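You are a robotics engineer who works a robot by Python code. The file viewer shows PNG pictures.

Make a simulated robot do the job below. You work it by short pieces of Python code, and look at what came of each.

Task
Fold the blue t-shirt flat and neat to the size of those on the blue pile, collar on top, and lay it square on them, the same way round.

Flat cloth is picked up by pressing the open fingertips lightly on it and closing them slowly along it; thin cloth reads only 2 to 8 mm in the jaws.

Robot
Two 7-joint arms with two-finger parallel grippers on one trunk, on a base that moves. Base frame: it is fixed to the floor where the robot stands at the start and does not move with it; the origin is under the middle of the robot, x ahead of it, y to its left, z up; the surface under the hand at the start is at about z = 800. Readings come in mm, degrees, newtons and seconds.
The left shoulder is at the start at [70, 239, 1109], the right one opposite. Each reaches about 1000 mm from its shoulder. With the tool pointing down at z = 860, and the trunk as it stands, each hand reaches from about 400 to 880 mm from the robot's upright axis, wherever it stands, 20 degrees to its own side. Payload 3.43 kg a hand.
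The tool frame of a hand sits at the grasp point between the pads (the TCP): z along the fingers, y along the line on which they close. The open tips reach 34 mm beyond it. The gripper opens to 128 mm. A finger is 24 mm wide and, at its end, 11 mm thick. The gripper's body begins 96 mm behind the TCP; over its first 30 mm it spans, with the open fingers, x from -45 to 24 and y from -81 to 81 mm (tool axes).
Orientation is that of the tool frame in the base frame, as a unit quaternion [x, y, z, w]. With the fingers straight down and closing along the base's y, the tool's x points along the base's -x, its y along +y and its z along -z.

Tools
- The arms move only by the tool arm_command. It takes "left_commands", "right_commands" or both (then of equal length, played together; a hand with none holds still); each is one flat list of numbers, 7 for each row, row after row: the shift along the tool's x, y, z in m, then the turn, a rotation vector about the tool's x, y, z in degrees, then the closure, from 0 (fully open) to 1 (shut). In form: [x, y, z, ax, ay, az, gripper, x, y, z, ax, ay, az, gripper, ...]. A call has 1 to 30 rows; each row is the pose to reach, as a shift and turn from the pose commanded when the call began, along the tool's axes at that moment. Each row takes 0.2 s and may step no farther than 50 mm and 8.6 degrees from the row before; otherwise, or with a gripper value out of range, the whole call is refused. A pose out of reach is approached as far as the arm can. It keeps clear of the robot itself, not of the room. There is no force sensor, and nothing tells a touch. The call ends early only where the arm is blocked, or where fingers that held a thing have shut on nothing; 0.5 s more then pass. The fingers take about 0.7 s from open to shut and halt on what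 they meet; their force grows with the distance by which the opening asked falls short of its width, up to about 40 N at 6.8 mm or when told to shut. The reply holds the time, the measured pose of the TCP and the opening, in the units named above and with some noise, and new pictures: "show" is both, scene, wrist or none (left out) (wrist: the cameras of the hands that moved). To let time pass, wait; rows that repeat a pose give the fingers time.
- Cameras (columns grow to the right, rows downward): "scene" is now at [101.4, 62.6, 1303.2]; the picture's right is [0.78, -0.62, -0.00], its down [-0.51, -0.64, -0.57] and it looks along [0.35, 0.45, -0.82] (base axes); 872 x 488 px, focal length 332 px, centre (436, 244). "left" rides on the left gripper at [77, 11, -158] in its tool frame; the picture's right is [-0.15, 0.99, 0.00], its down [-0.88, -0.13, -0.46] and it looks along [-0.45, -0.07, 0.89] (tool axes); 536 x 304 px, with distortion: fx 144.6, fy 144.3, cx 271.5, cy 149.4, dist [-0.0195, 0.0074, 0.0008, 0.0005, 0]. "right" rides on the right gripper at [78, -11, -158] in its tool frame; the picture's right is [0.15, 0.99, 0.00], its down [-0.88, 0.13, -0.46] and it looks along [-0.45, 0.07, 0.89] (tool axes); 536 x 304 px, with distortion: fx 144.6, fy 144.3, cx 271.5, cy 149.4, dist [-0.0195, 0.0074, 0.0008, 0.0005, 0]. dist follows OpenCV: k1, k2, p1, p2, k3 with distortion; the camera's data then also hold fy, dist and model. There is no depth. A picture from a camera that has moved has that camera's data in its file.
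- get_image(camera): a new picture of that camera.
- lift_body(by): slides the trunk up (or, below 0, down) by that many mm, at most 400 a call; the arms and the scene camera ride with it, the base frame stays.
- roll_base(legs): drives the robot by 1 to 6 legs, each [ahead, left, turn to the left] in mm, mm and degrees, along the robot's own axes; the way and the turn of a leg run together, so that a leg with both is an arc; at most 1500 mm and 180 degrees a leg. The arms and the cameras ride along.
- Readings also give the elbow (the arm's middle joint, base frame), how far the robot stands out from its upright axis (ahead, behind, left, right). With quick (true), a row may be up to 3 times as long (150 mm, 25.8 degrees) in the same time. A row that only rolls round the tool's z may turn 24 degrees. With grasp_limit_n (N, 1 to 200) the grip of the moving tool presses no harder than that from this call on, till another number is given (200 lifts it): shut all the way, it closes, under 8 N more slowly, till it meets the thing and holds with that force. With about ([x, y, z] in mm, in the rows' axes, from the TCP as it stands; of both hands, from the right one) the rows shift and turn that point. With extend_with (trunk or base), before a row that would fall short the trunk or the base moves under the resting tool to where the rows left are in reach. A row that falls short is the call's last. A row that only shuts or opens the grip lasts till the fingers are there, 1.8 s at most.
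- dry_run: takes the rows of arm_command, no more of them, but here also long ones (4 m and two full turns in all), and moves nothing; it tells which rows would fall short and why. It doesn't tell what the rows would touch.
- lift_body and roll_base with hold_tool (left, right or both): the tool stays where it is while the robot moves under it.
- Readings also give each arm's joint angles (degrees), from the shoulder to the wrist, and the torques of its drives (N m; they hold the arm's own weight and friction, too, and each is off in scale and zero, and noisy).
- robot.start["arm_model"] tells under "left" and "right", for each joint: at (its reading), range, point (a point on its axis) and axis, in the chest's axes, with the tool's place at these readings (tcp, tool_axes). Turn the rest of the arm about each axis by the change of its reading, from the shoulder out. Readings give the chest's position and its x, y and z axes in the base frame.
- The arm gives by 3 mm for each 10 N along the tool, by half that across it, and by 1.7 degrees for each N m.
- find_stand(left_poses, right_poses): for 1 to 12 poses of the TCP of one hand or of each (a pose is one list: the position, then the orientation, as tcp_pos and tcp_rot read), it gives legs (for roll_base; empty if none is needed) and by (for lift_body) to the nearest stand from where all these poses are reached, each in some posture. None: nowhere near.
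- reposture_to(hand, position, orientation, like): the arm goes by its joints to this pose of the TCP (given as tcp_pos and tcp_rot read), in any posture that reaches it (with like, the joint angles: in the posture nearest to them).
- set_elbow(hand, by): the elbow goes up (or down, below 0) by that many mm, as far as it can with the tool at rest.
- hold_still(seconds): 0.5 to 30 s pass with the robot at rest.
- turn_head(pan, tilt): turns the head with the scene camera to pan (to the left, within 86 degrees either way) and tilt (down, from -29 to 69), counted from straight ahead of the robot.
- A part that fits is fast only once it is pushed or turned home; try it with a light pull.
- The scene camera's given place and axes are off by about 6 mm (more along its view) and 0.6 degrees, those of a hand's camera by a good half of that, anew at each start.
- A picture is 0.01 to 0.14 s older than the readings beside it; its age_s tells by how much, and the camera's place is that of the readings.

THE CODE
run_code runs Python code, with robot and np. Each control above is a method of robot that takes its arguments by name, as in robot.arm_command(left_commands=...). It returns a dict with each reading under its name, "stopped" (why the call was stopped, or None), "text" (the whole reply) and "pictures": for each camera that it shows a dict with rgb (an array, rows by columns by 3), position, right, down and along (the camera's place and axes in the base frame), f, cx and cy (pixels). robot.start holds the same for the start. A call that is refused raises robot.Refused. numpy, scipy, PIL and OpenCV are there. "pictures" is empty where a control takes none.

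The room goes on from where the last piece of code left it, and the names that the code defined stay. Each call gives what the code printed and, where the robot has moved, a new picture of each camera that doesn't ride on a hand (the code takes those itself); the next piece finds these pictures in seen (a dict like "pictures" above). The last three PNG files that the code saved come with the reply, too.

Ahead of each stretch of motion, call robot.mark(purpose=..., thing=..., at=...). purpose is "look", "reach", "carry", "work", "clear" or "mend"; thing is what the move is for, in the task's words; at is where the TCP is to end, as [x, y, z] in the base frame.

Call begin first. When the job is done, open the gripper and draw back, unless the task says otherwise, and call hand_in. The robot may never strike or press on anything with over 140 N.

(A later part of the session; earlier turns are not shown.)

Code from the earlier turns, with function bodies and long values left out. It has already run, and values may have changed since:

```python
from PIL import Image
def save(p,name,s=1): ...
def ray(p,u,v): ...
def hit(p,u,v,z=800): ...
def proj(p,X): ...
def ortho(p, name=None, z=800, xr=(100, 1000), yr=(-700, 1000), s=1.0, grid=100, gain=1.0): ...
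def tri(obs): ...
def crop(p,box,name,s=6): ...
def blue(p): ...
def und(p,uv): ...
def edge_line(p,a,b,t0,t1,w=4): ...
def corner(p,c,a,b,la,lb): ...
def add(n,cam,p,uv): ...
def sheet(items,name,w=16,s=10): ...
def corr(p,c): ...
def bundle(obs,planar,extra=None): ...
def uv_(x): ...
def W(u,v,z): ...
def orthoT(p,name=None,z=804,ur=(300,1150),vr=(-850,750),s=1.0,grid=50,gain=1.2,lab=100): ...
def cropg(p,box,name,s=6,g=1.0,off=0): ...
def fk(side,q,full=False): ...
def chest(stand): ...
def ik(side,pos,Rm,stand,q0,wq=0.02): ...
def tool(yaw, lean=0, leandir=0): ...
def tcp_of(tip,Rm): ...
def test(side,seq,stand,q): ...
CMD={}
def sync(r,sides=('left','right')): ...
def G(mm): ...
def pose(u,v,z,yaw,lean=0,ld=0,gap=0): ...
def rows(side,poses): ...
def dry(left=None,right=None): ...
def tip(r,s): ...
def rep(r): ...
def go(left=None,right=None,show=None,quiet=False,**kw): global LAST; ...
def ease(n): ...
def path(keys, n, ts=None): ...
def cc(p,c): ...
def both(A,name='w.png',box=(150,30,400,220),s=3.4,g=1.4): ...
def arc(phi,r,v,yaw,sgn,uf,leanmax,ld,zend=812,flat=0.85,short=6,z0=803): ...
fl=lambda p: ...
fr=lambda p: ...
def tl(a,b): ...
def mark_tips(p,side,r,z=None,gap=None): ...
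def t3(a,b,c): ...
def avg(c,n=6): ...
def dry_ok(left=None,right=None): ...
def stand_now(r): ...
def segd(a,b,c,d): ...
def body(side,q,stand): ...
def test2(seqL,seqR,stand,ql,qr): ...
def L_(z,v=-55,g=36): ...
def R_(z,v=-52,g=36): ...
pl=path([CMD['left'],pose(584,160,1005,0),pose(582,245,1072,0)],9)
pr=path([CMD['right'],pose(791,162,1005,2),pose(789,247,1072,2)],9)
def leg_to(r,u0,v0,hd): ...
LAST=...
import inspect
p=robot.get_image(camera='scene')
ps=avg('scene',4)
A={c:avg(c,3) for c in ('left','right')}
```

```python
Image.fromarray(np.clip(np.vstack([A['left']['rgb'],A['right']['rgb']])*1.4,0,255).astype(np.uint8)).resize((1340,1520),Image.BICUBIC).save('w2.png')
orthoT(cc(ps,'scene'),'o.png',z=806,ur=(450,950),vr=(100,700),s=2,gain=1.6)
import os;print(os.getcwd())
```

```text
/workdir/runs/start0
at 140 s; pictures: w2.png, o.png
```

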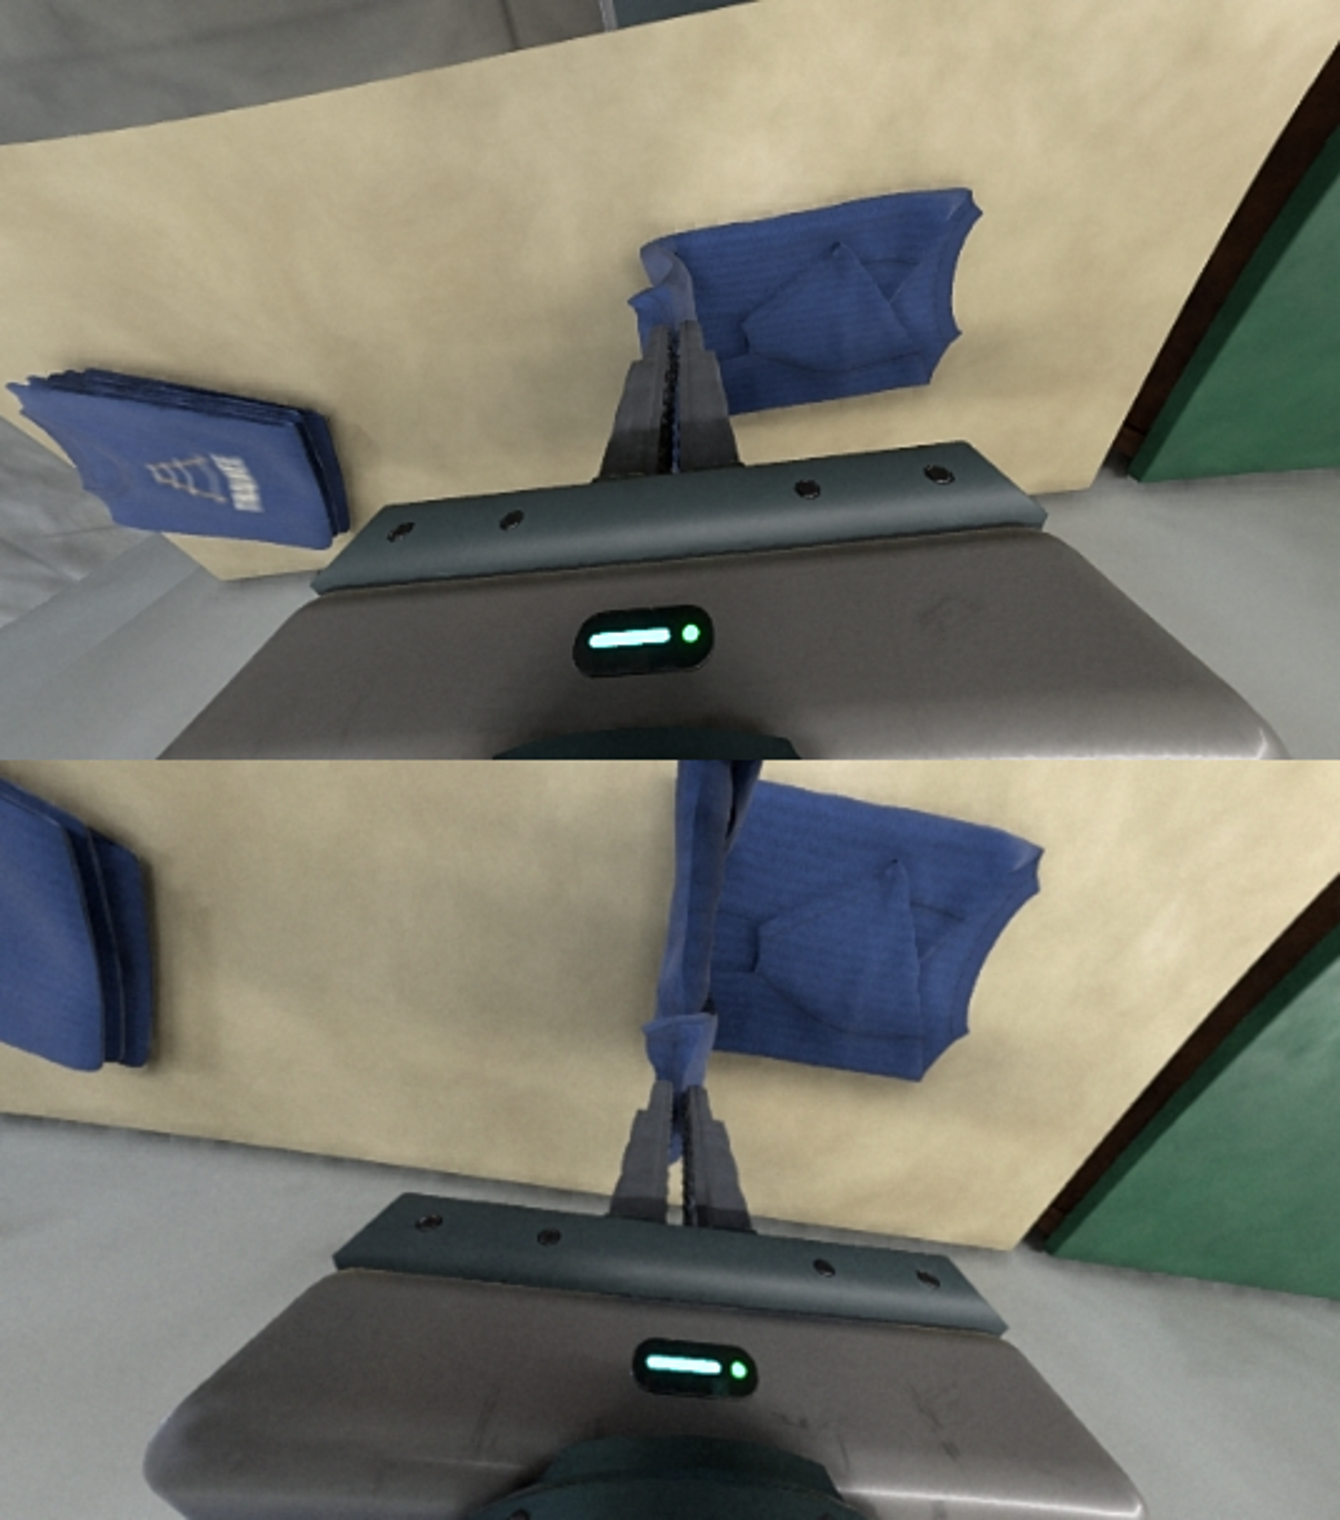

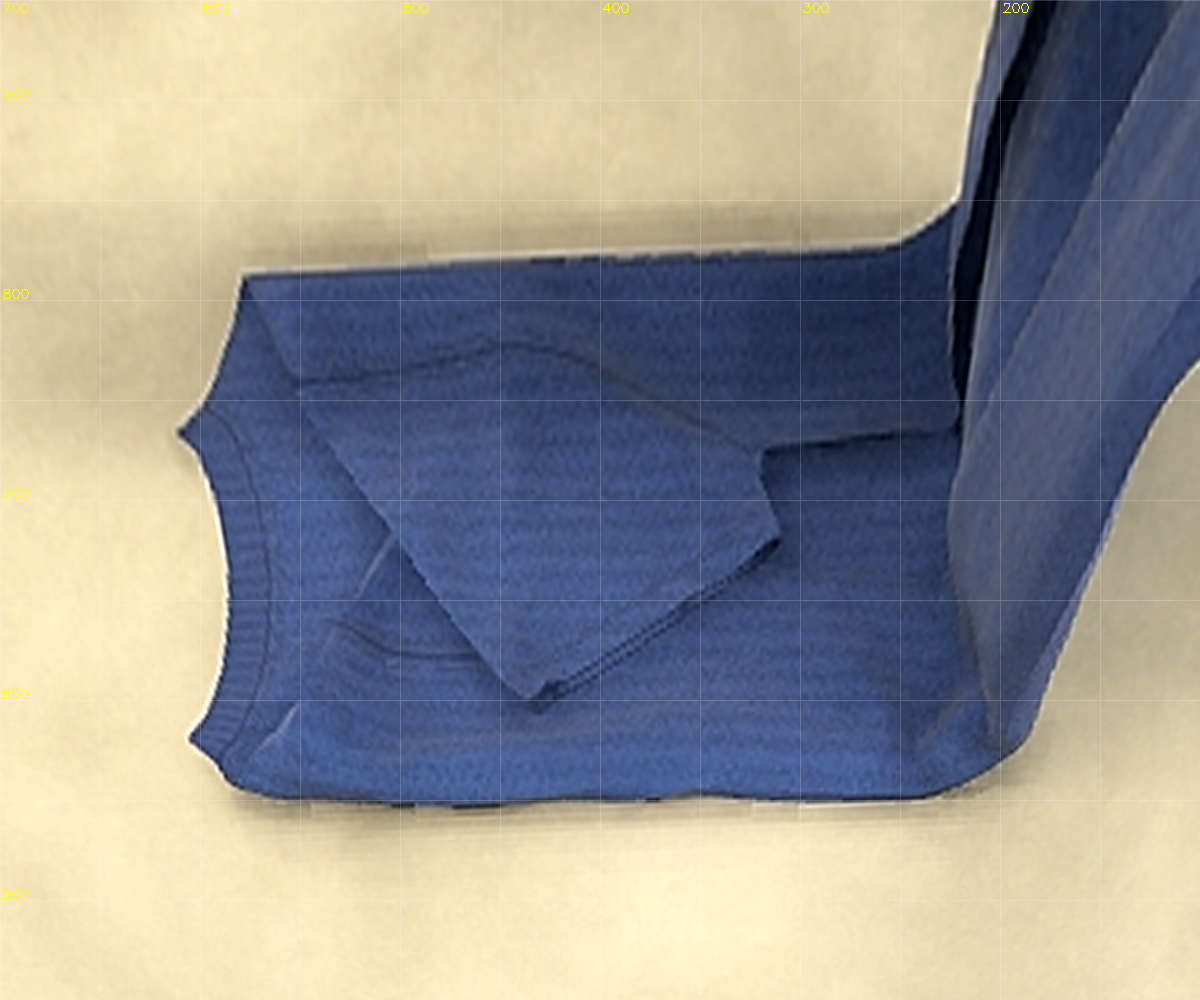

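```python
L=path([CMD['left'],pose(580,330,1030,0,4,90),pose(579,455,912,0,10,90)],14)
R=path([CMD['right'],pose(786.5,330,1030,2,4,90),pose(785,455,912,2,10,90)],14)
if dry_ok(L,R):
    robot.mark(purpose='work',thing='fold the hem of the blue t-shirt up to the collar',at=[float(x) for x in pose(578,550,820,0,18,90)[0]])
    r=go(L,R)
    ps=avg('scene',4)
    cropg(ps,(280,60,680,330),'s.png',4,1.6)
    A={c:avg(c,3) for c in ('left','right')}
    Image.fromarray(np.clip(np.vstack([A['left']['rgb'],A['right']['rgb']])*1.4,0,255).astype(np.uint8)).resize((1340,1520),Image.BICUBIC).save('w2.png')
    orthoT(cc(ps,'scene'),'o.png',z=810,ur=(450,950),vr=(100,700),s=2,gain=1.6)
```

```text
left tip [578.5 457.1 912.5] err [-0.3  2.   0.5] gap 4.3 q [102.  27. -91. 128. 100. -77.  98.] tq [27.89, 1.14, 6.45, -2.33, -0.03, 0.4, -0.18] el [ 592.  840. 1191.]
right tip [785.1 456.  911.9] err [ 0.   1.  -0.1] gap 7.3 q [ 109.    4. -109.   77.  -71.   87. -112.] tq [22.78, 1.67, 9.86, -2.97, 0.32, 0.07, 0.15] el [ 636.  201. 1238.]
at 146 s; pictures: scene, s.png, w2.png, o.png
```

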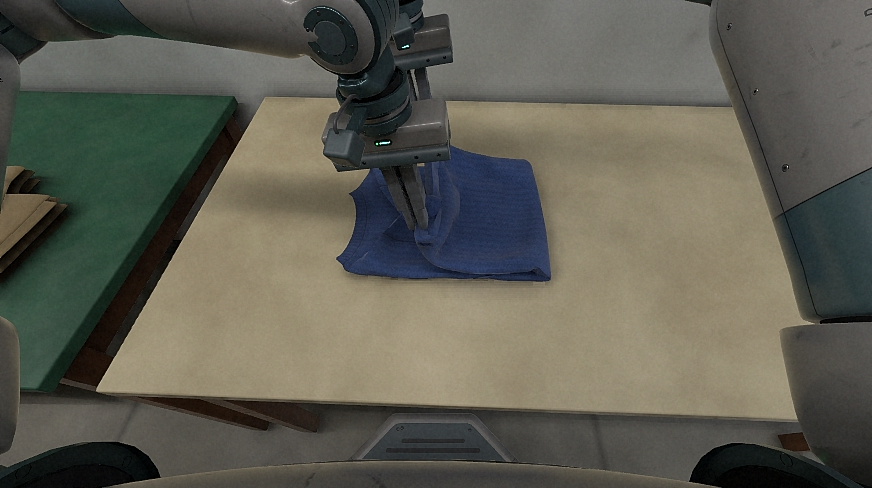

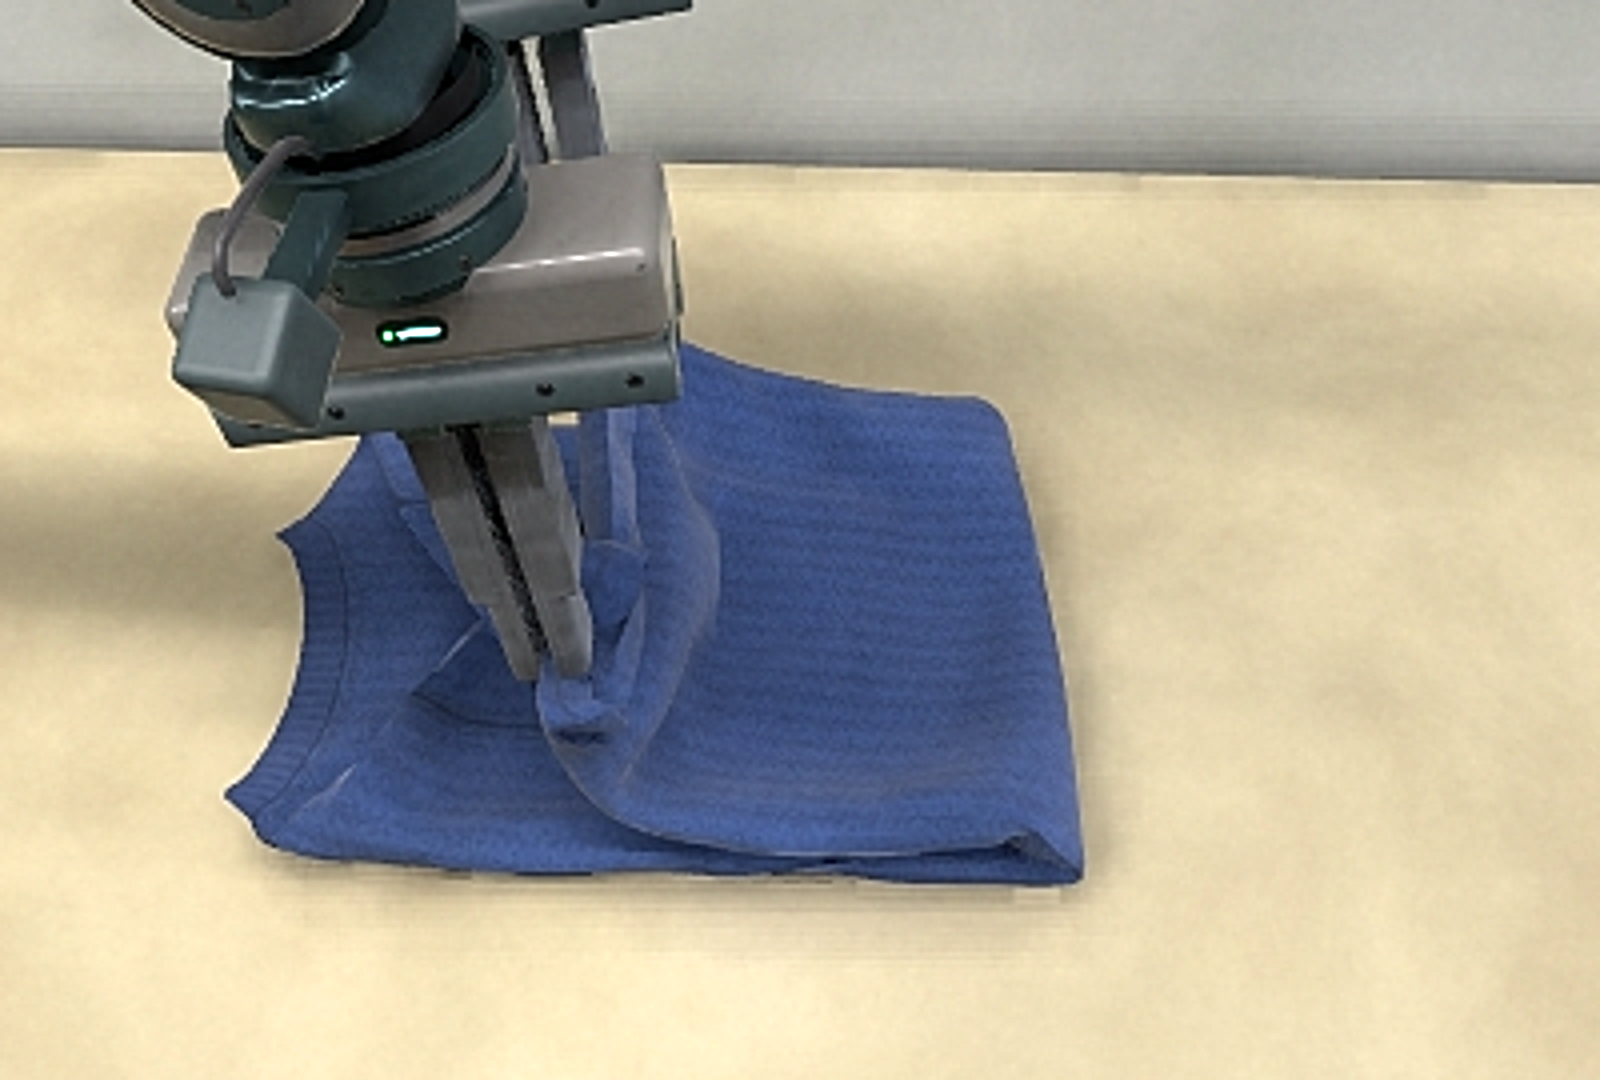

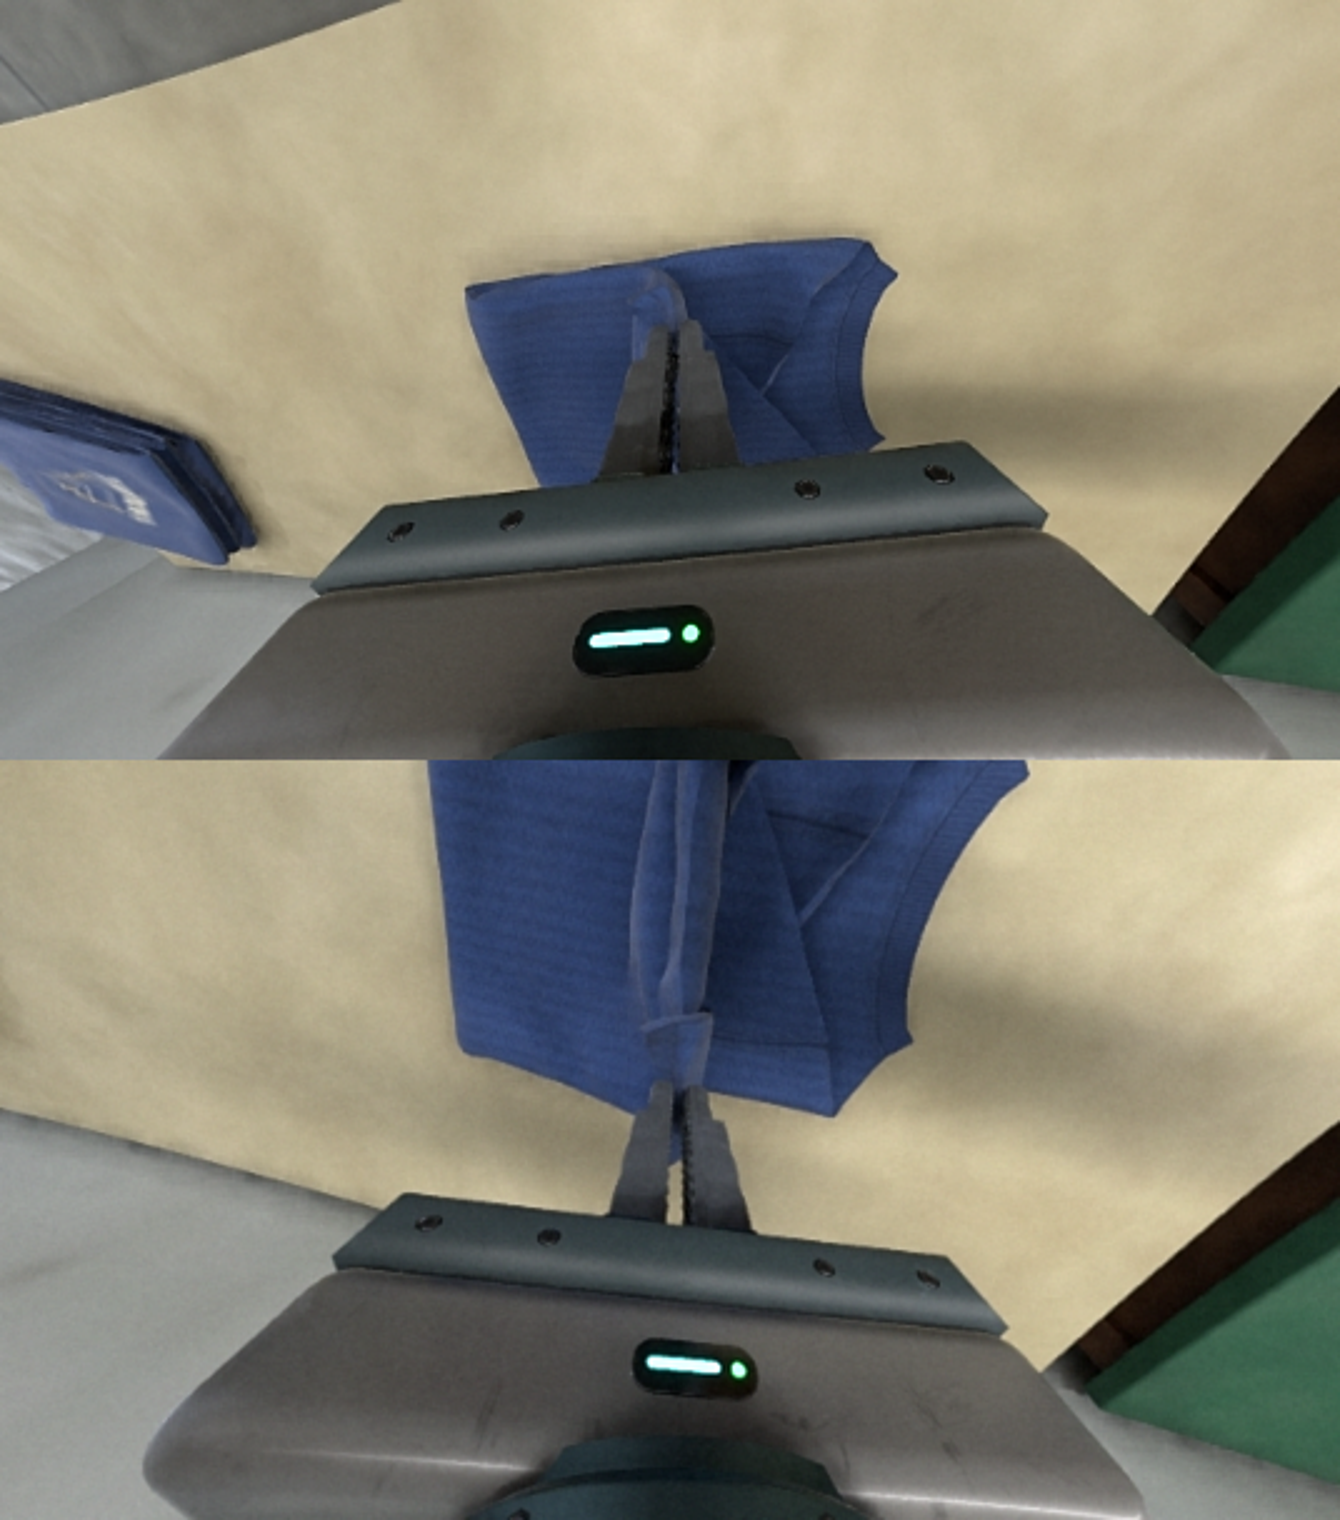

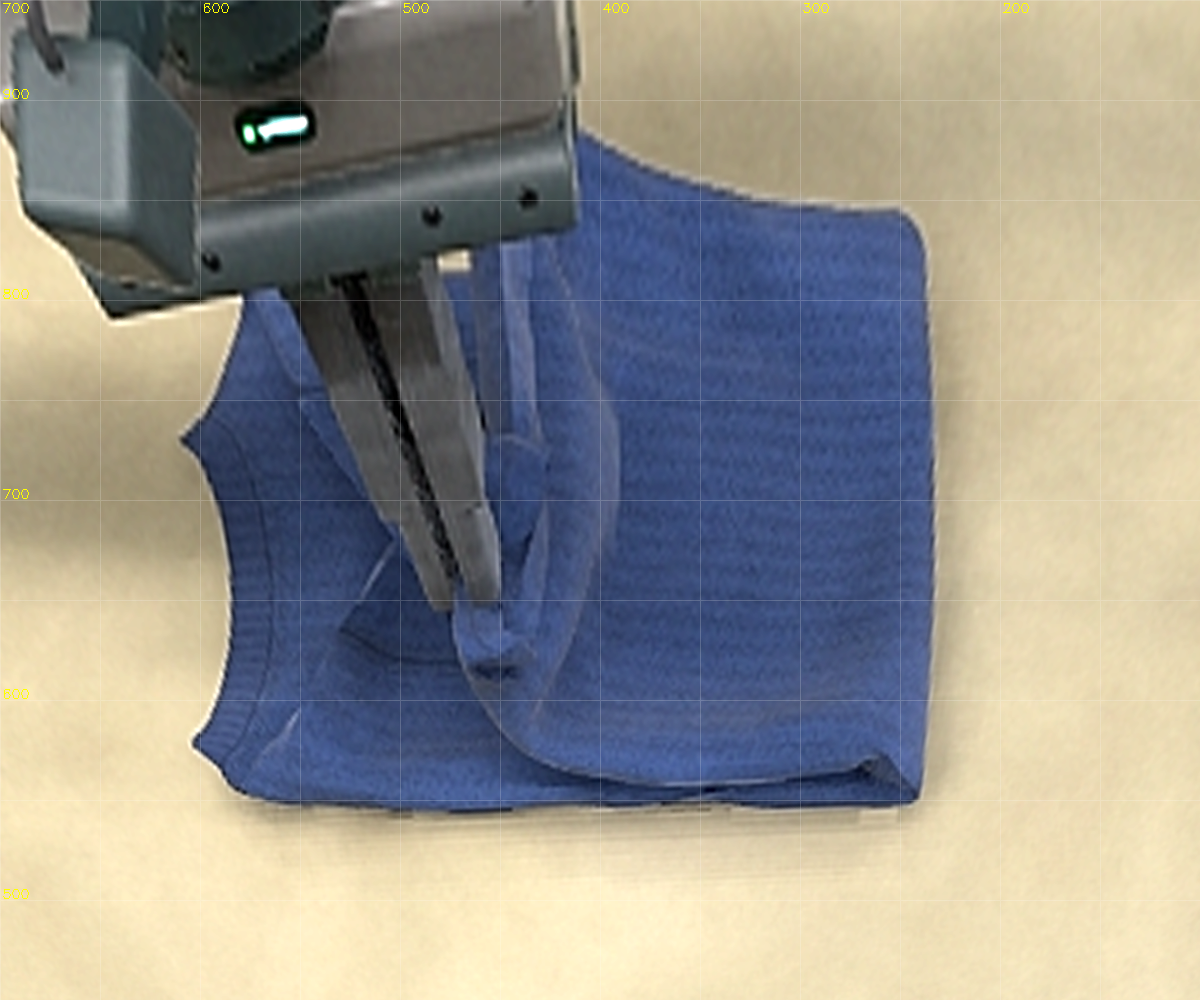

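```python
L=path([CMD['left'],pose(578,515,888,0,13,90),pose(577,546,856,0,16,90),pose(577,557,830,0,18,90)],9)
R=path([CMD['right'],pose(785,515,888,2,13,90),pose(785,546,856,2,16,90),pose(785,557,830,2,18,90)],9)
def look(box=(280,60,680,330),z=810,ur=(450,950),vr=(150,750)):
    global ps,A
    ps=avg('scene',4)
    cropg(ps,box,'s.png',4,1.6)
    A={c:avg(c,3) for c in ('left','right')}
    Image.fromarray(np.clip(np.vstack([A['left']['rgb'],A['right']['rgb']])*1.4,0,255).astype(np.uint8)).resize((1340,1520),Image.BICUBIC).save('w2.png')
    orthoT(cc(ps,'scene'),'o.png',z=z,ur=ur,vr=vr,s=2,gain=1.6)
if dry_ok(L,R):
    r=go(L,R)
    look()
```

```text
left tip [576.4 558.9 830.6] err [-0.6  1.8  0.7] gap 4.3 q [ 91.  48. -95. 135.  89. -69.  84.] tq [23.87, 1.53, 5.78, -0.1, 0.03, 0.38, -0.21] el [ 509.  971. 1111.]
right tip [785.1 558.8 829.8] err [ 0.1  1.9 -0.2] gap 7.3 q [  99.  -17. -113.   52.  -74.   92. -115.] tq [21.94, 3.23, 8.39, -3.31, 0.41, 0.35, 0.06] el [ 619.  352. 1160.]
at 152 s; pictures: scene, s.png, w2.png, o.png
```

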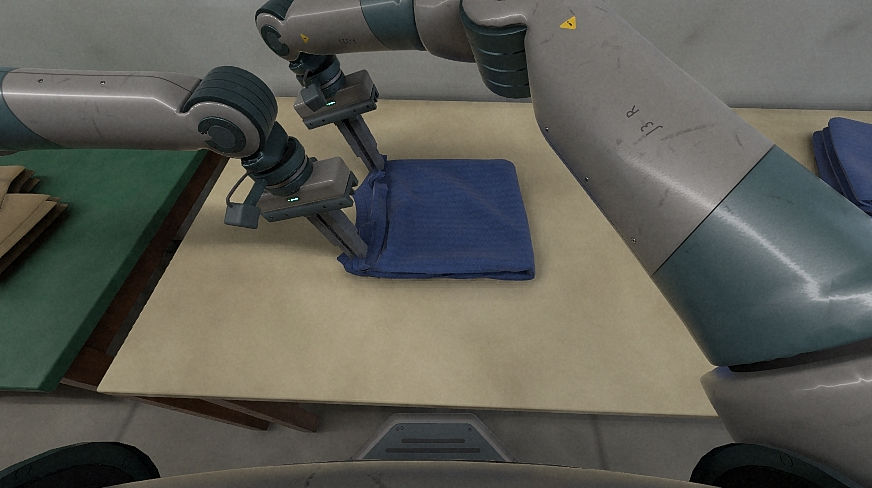

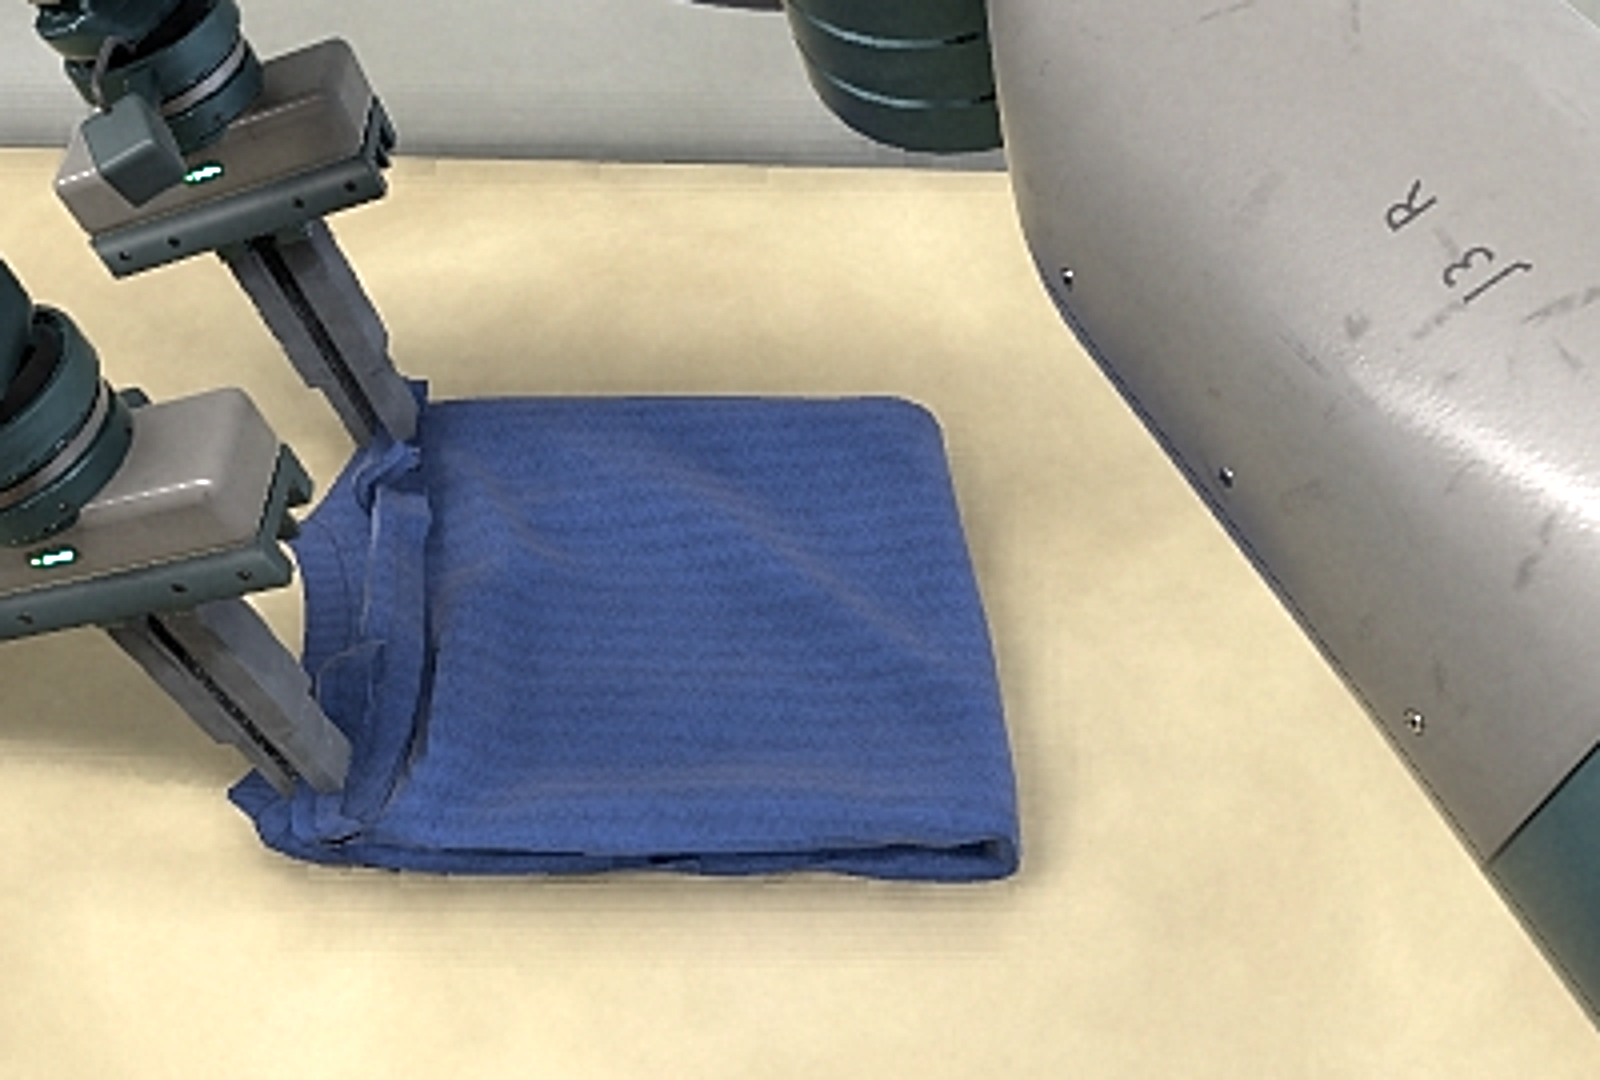

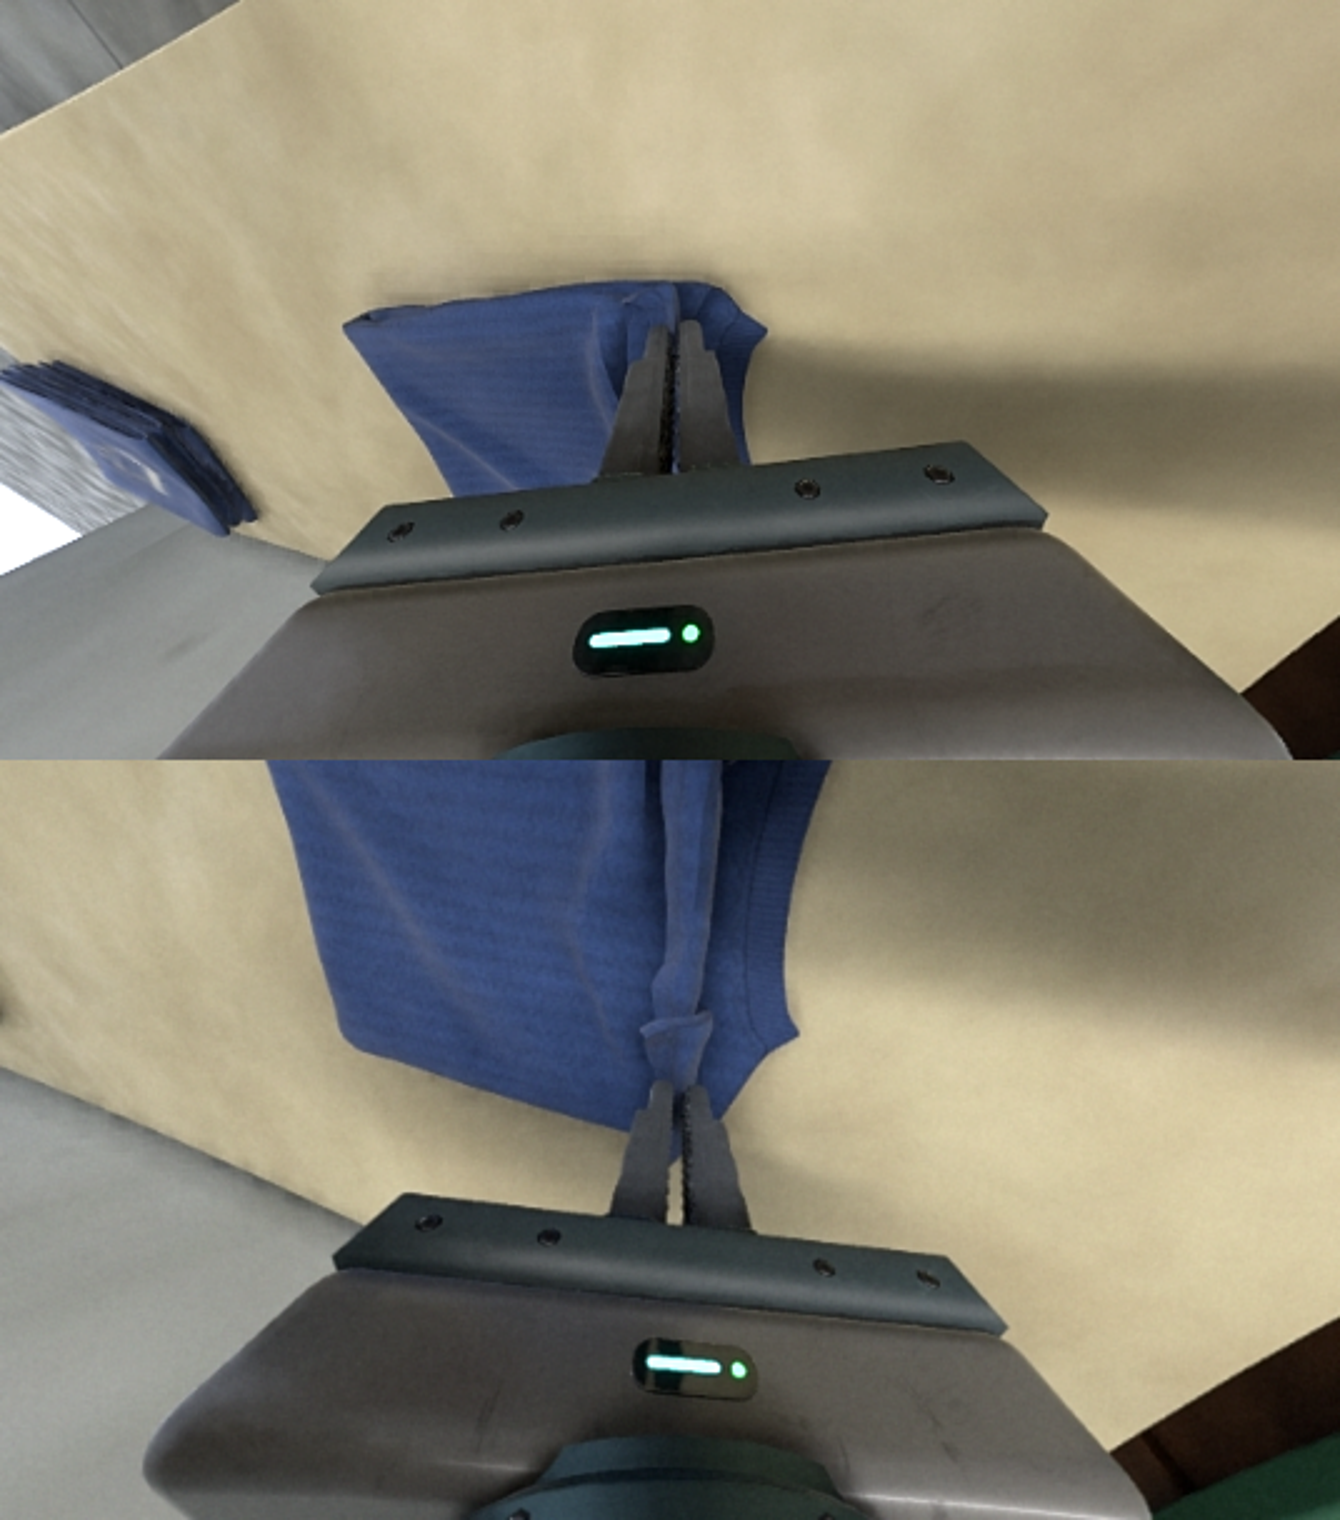

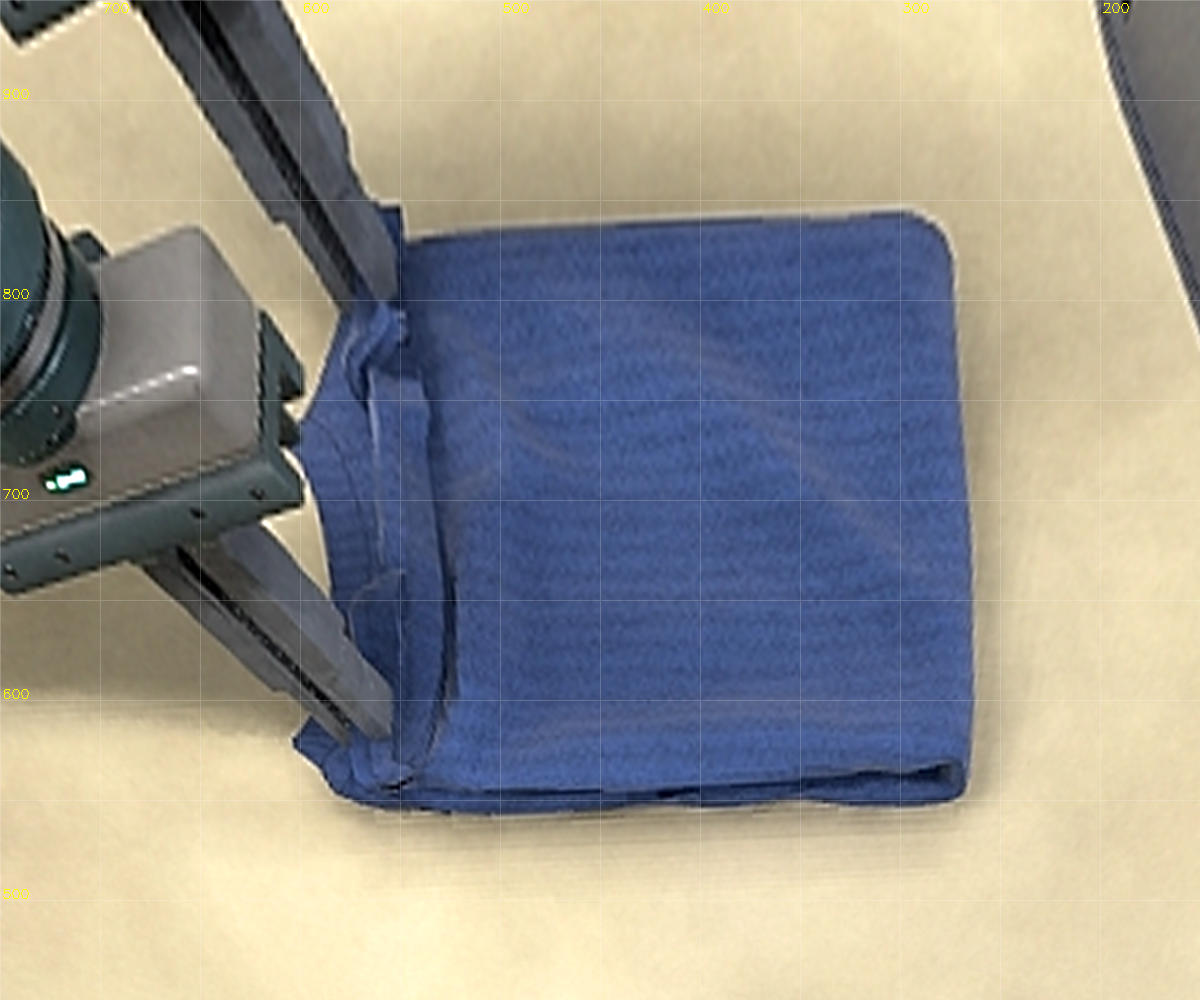

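```python
def mk(u,yaw):
    return [pose(u+4,557.5,827,yaw,15,90),pose(u+1,558,824,yaw,12,90),pose(u,558,822,yaw,9,90),
            pose(u,559,822,yaw,6,90,14),pose(u,560,823,yaw,4,90,30),pose(u,560,825,yaw,2,90,46),pose(u,560,829,yaw,0,90,60),pose(u,560,836,yaw,0,90,70)]
L=mk(571,0);R=mk(779,2)
if dry_ok(L,R):
    robot.mark(purpose='work',thing='lay the hem of the blue t-shirt down at the collar and let it go',at=[float(x) for x in L[-1][0]])
    r=go(L,R)
    look()
```

```text
left tip [570.8 562.6 836.3] err [-0.1  2.6  0.3] gap 69.7 q [ 98.  35. -99. 134.  92. -82.  96.] tq [27.5, -0.22, 5.85, -1.51, 0.17, 0.1, -0.12] el [ 568.  896. 1152.]
right tip [778.8 561.8 835.1] err [-0.2  1.8 -0.9] gap 69.7 q [ 101.   -3. -108.   71.  -73.   76. -110.] tq [23.35, 2.75, 11.22, -2.51, 0.68, 0.22, 0.07] el [ 644.  256. 1178.]
at 155 s; pictures: scene, s.png, w2.png, o.png
```

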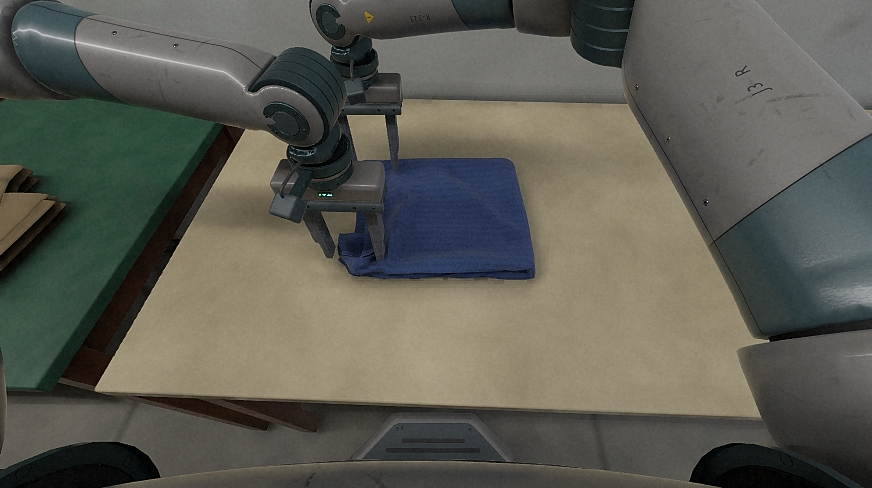

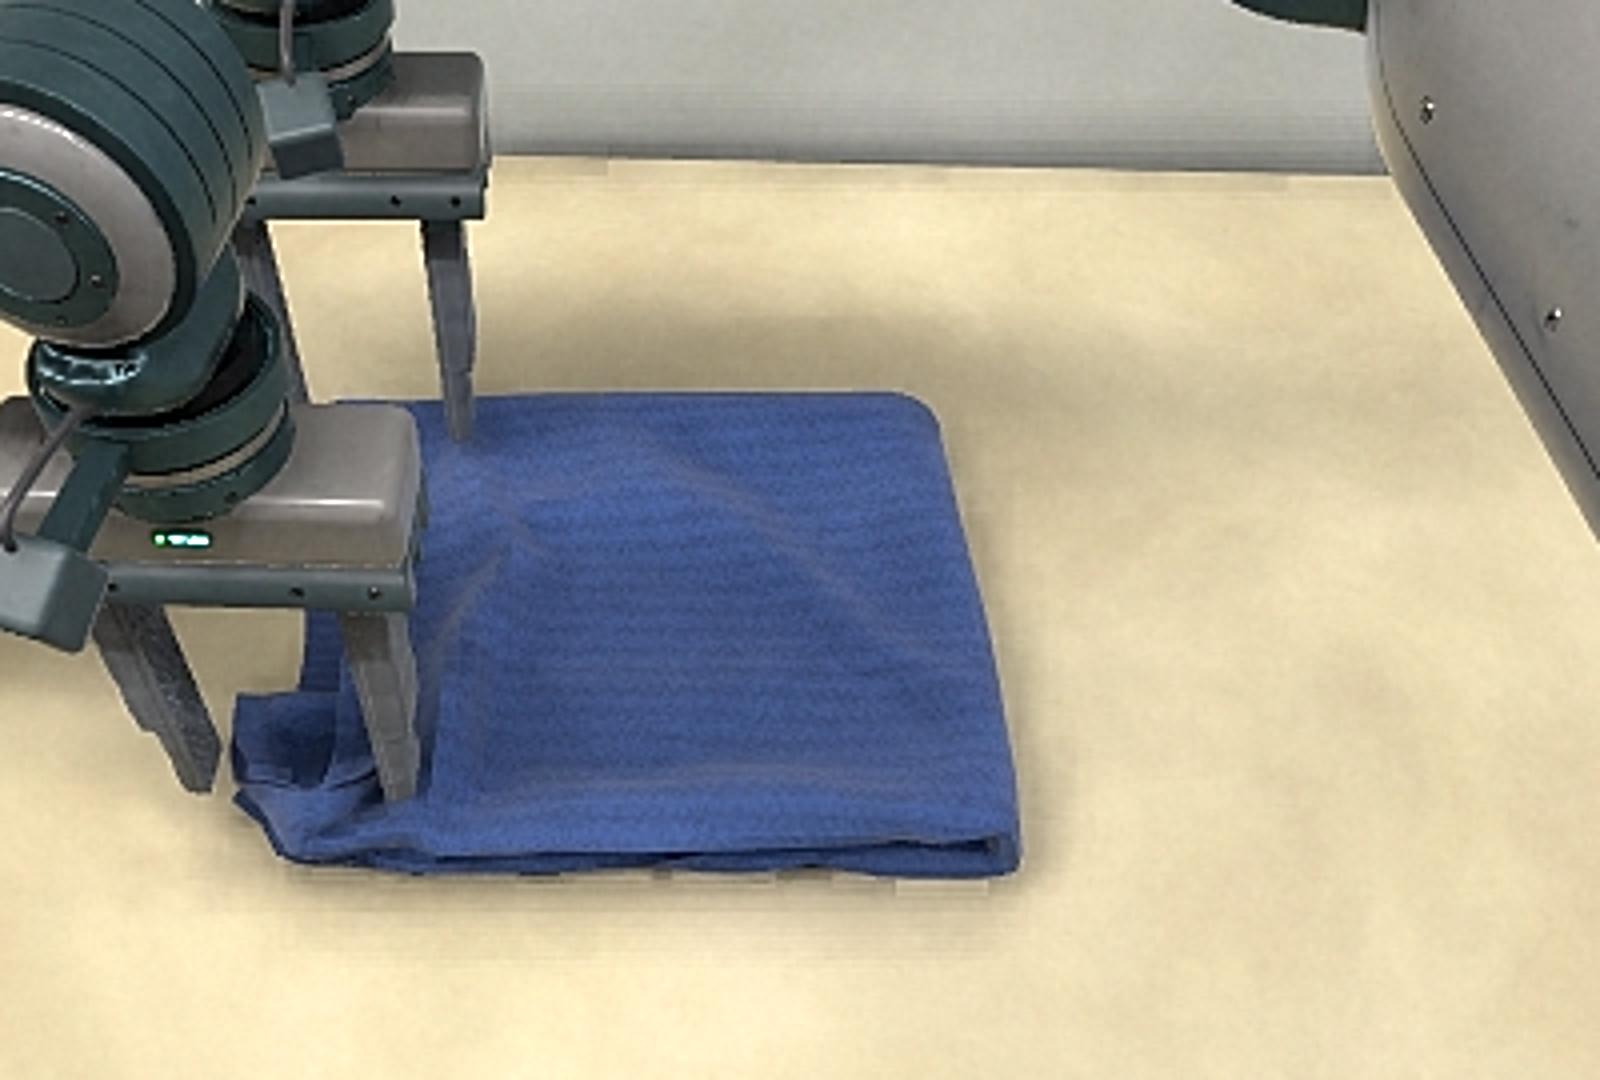

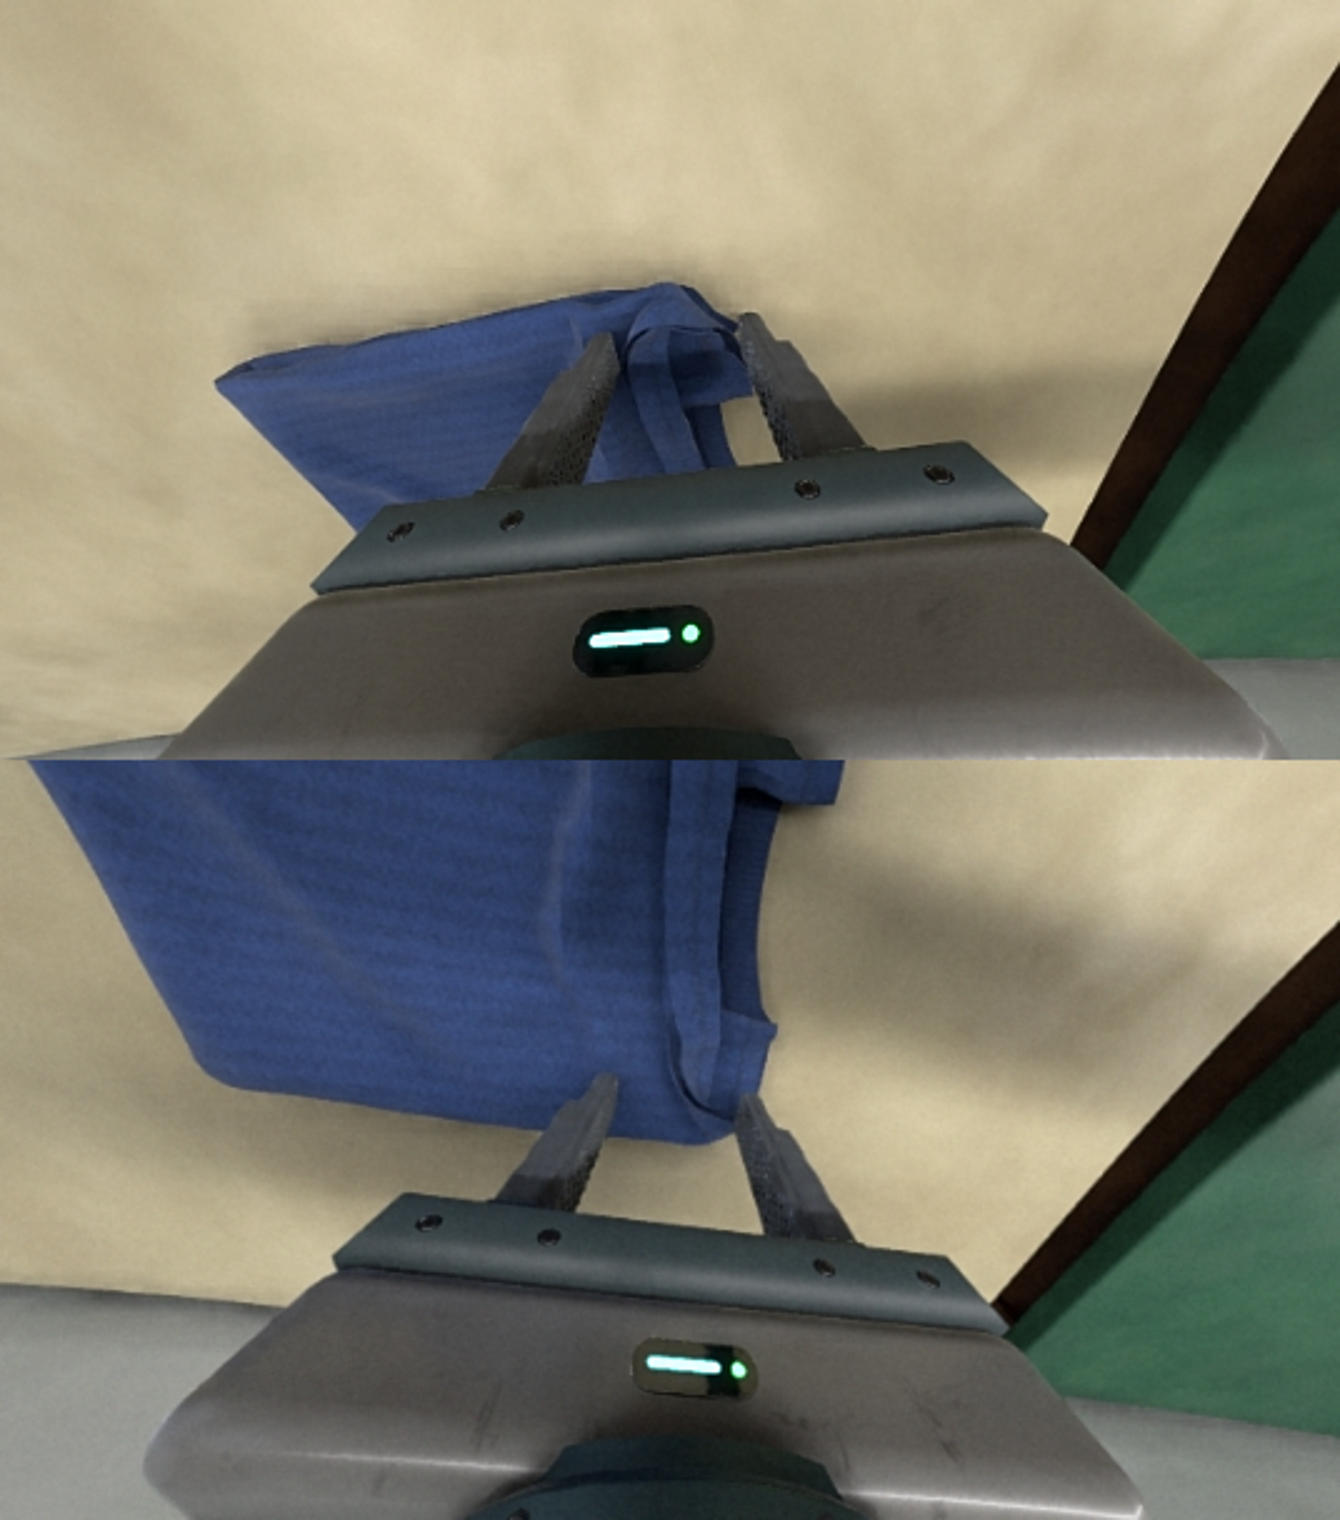

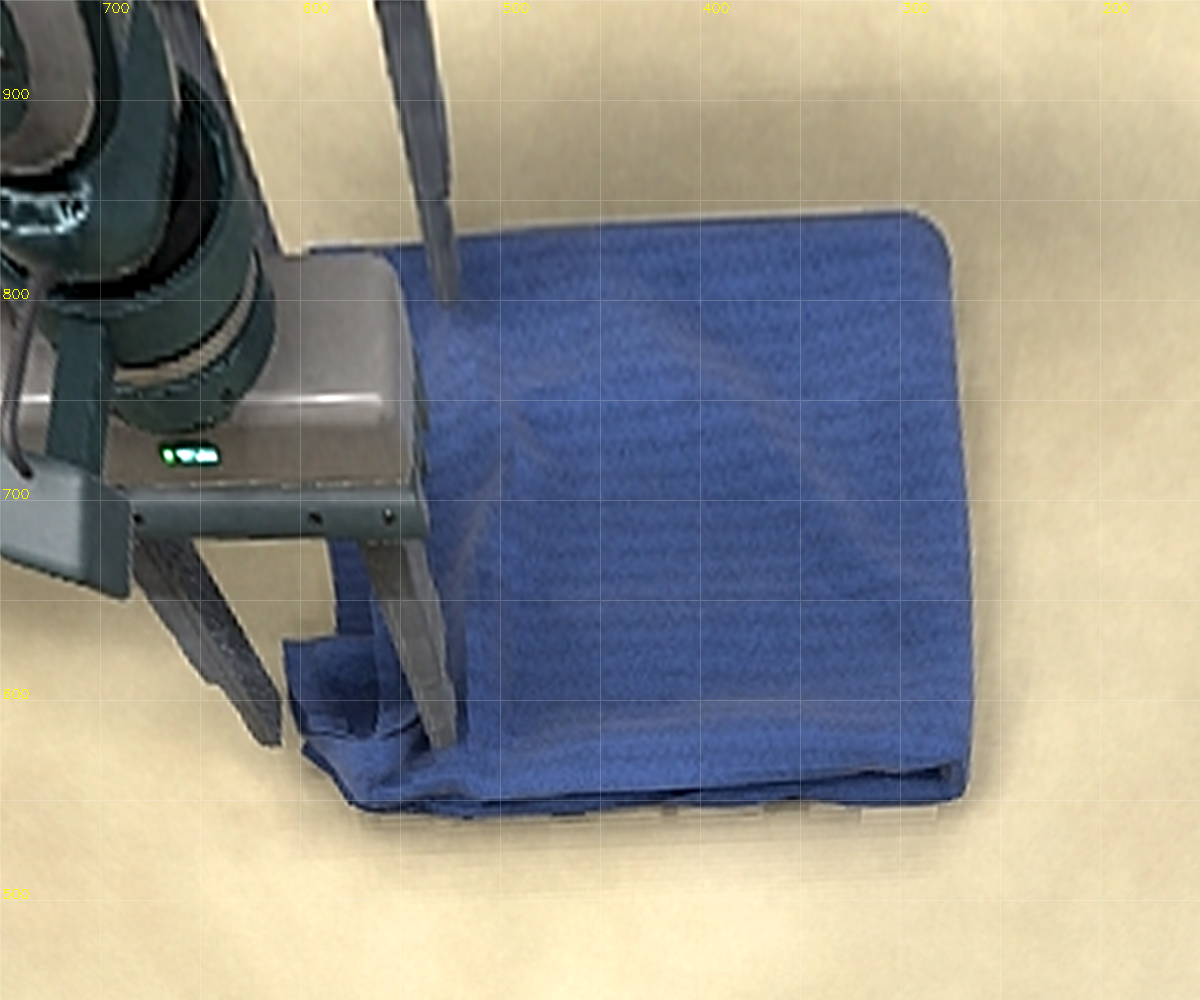

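```python
A={c:avg(c,8) for c in ('left','right')}
a=orthoT(cc(A['left'],'left'),None,z=818,ur=(500,860),vr=(440,660),s=3,gain=1.9,grid=20,lab=20)
b=orthoT(cc(A['right'],'right'),None,z=818,ur=(500,860),vr=(440,660),s=3,gain=1.9,grid=20,lab=20)
Image.fromarray(np.hstack([a,b])).save('o.png')
a=cropg(A['left'],(210,95,330,200),None,8,2.0);b=cropg(A['right'],(220,0,340,165),None,7,2.0)
im=np.zeros((max(a.shape[0],b.shape[0]),a.shape[1]+b.shape[1],3),np.uint8);im[:a.shape[0],:a.shape[1]]=a;im[:b.shape[0],a.shape[1]:]=b
Image.fromarray(im).save('w2.png')
```

```text
at 155 s; pictures: o.png, w2.png
```

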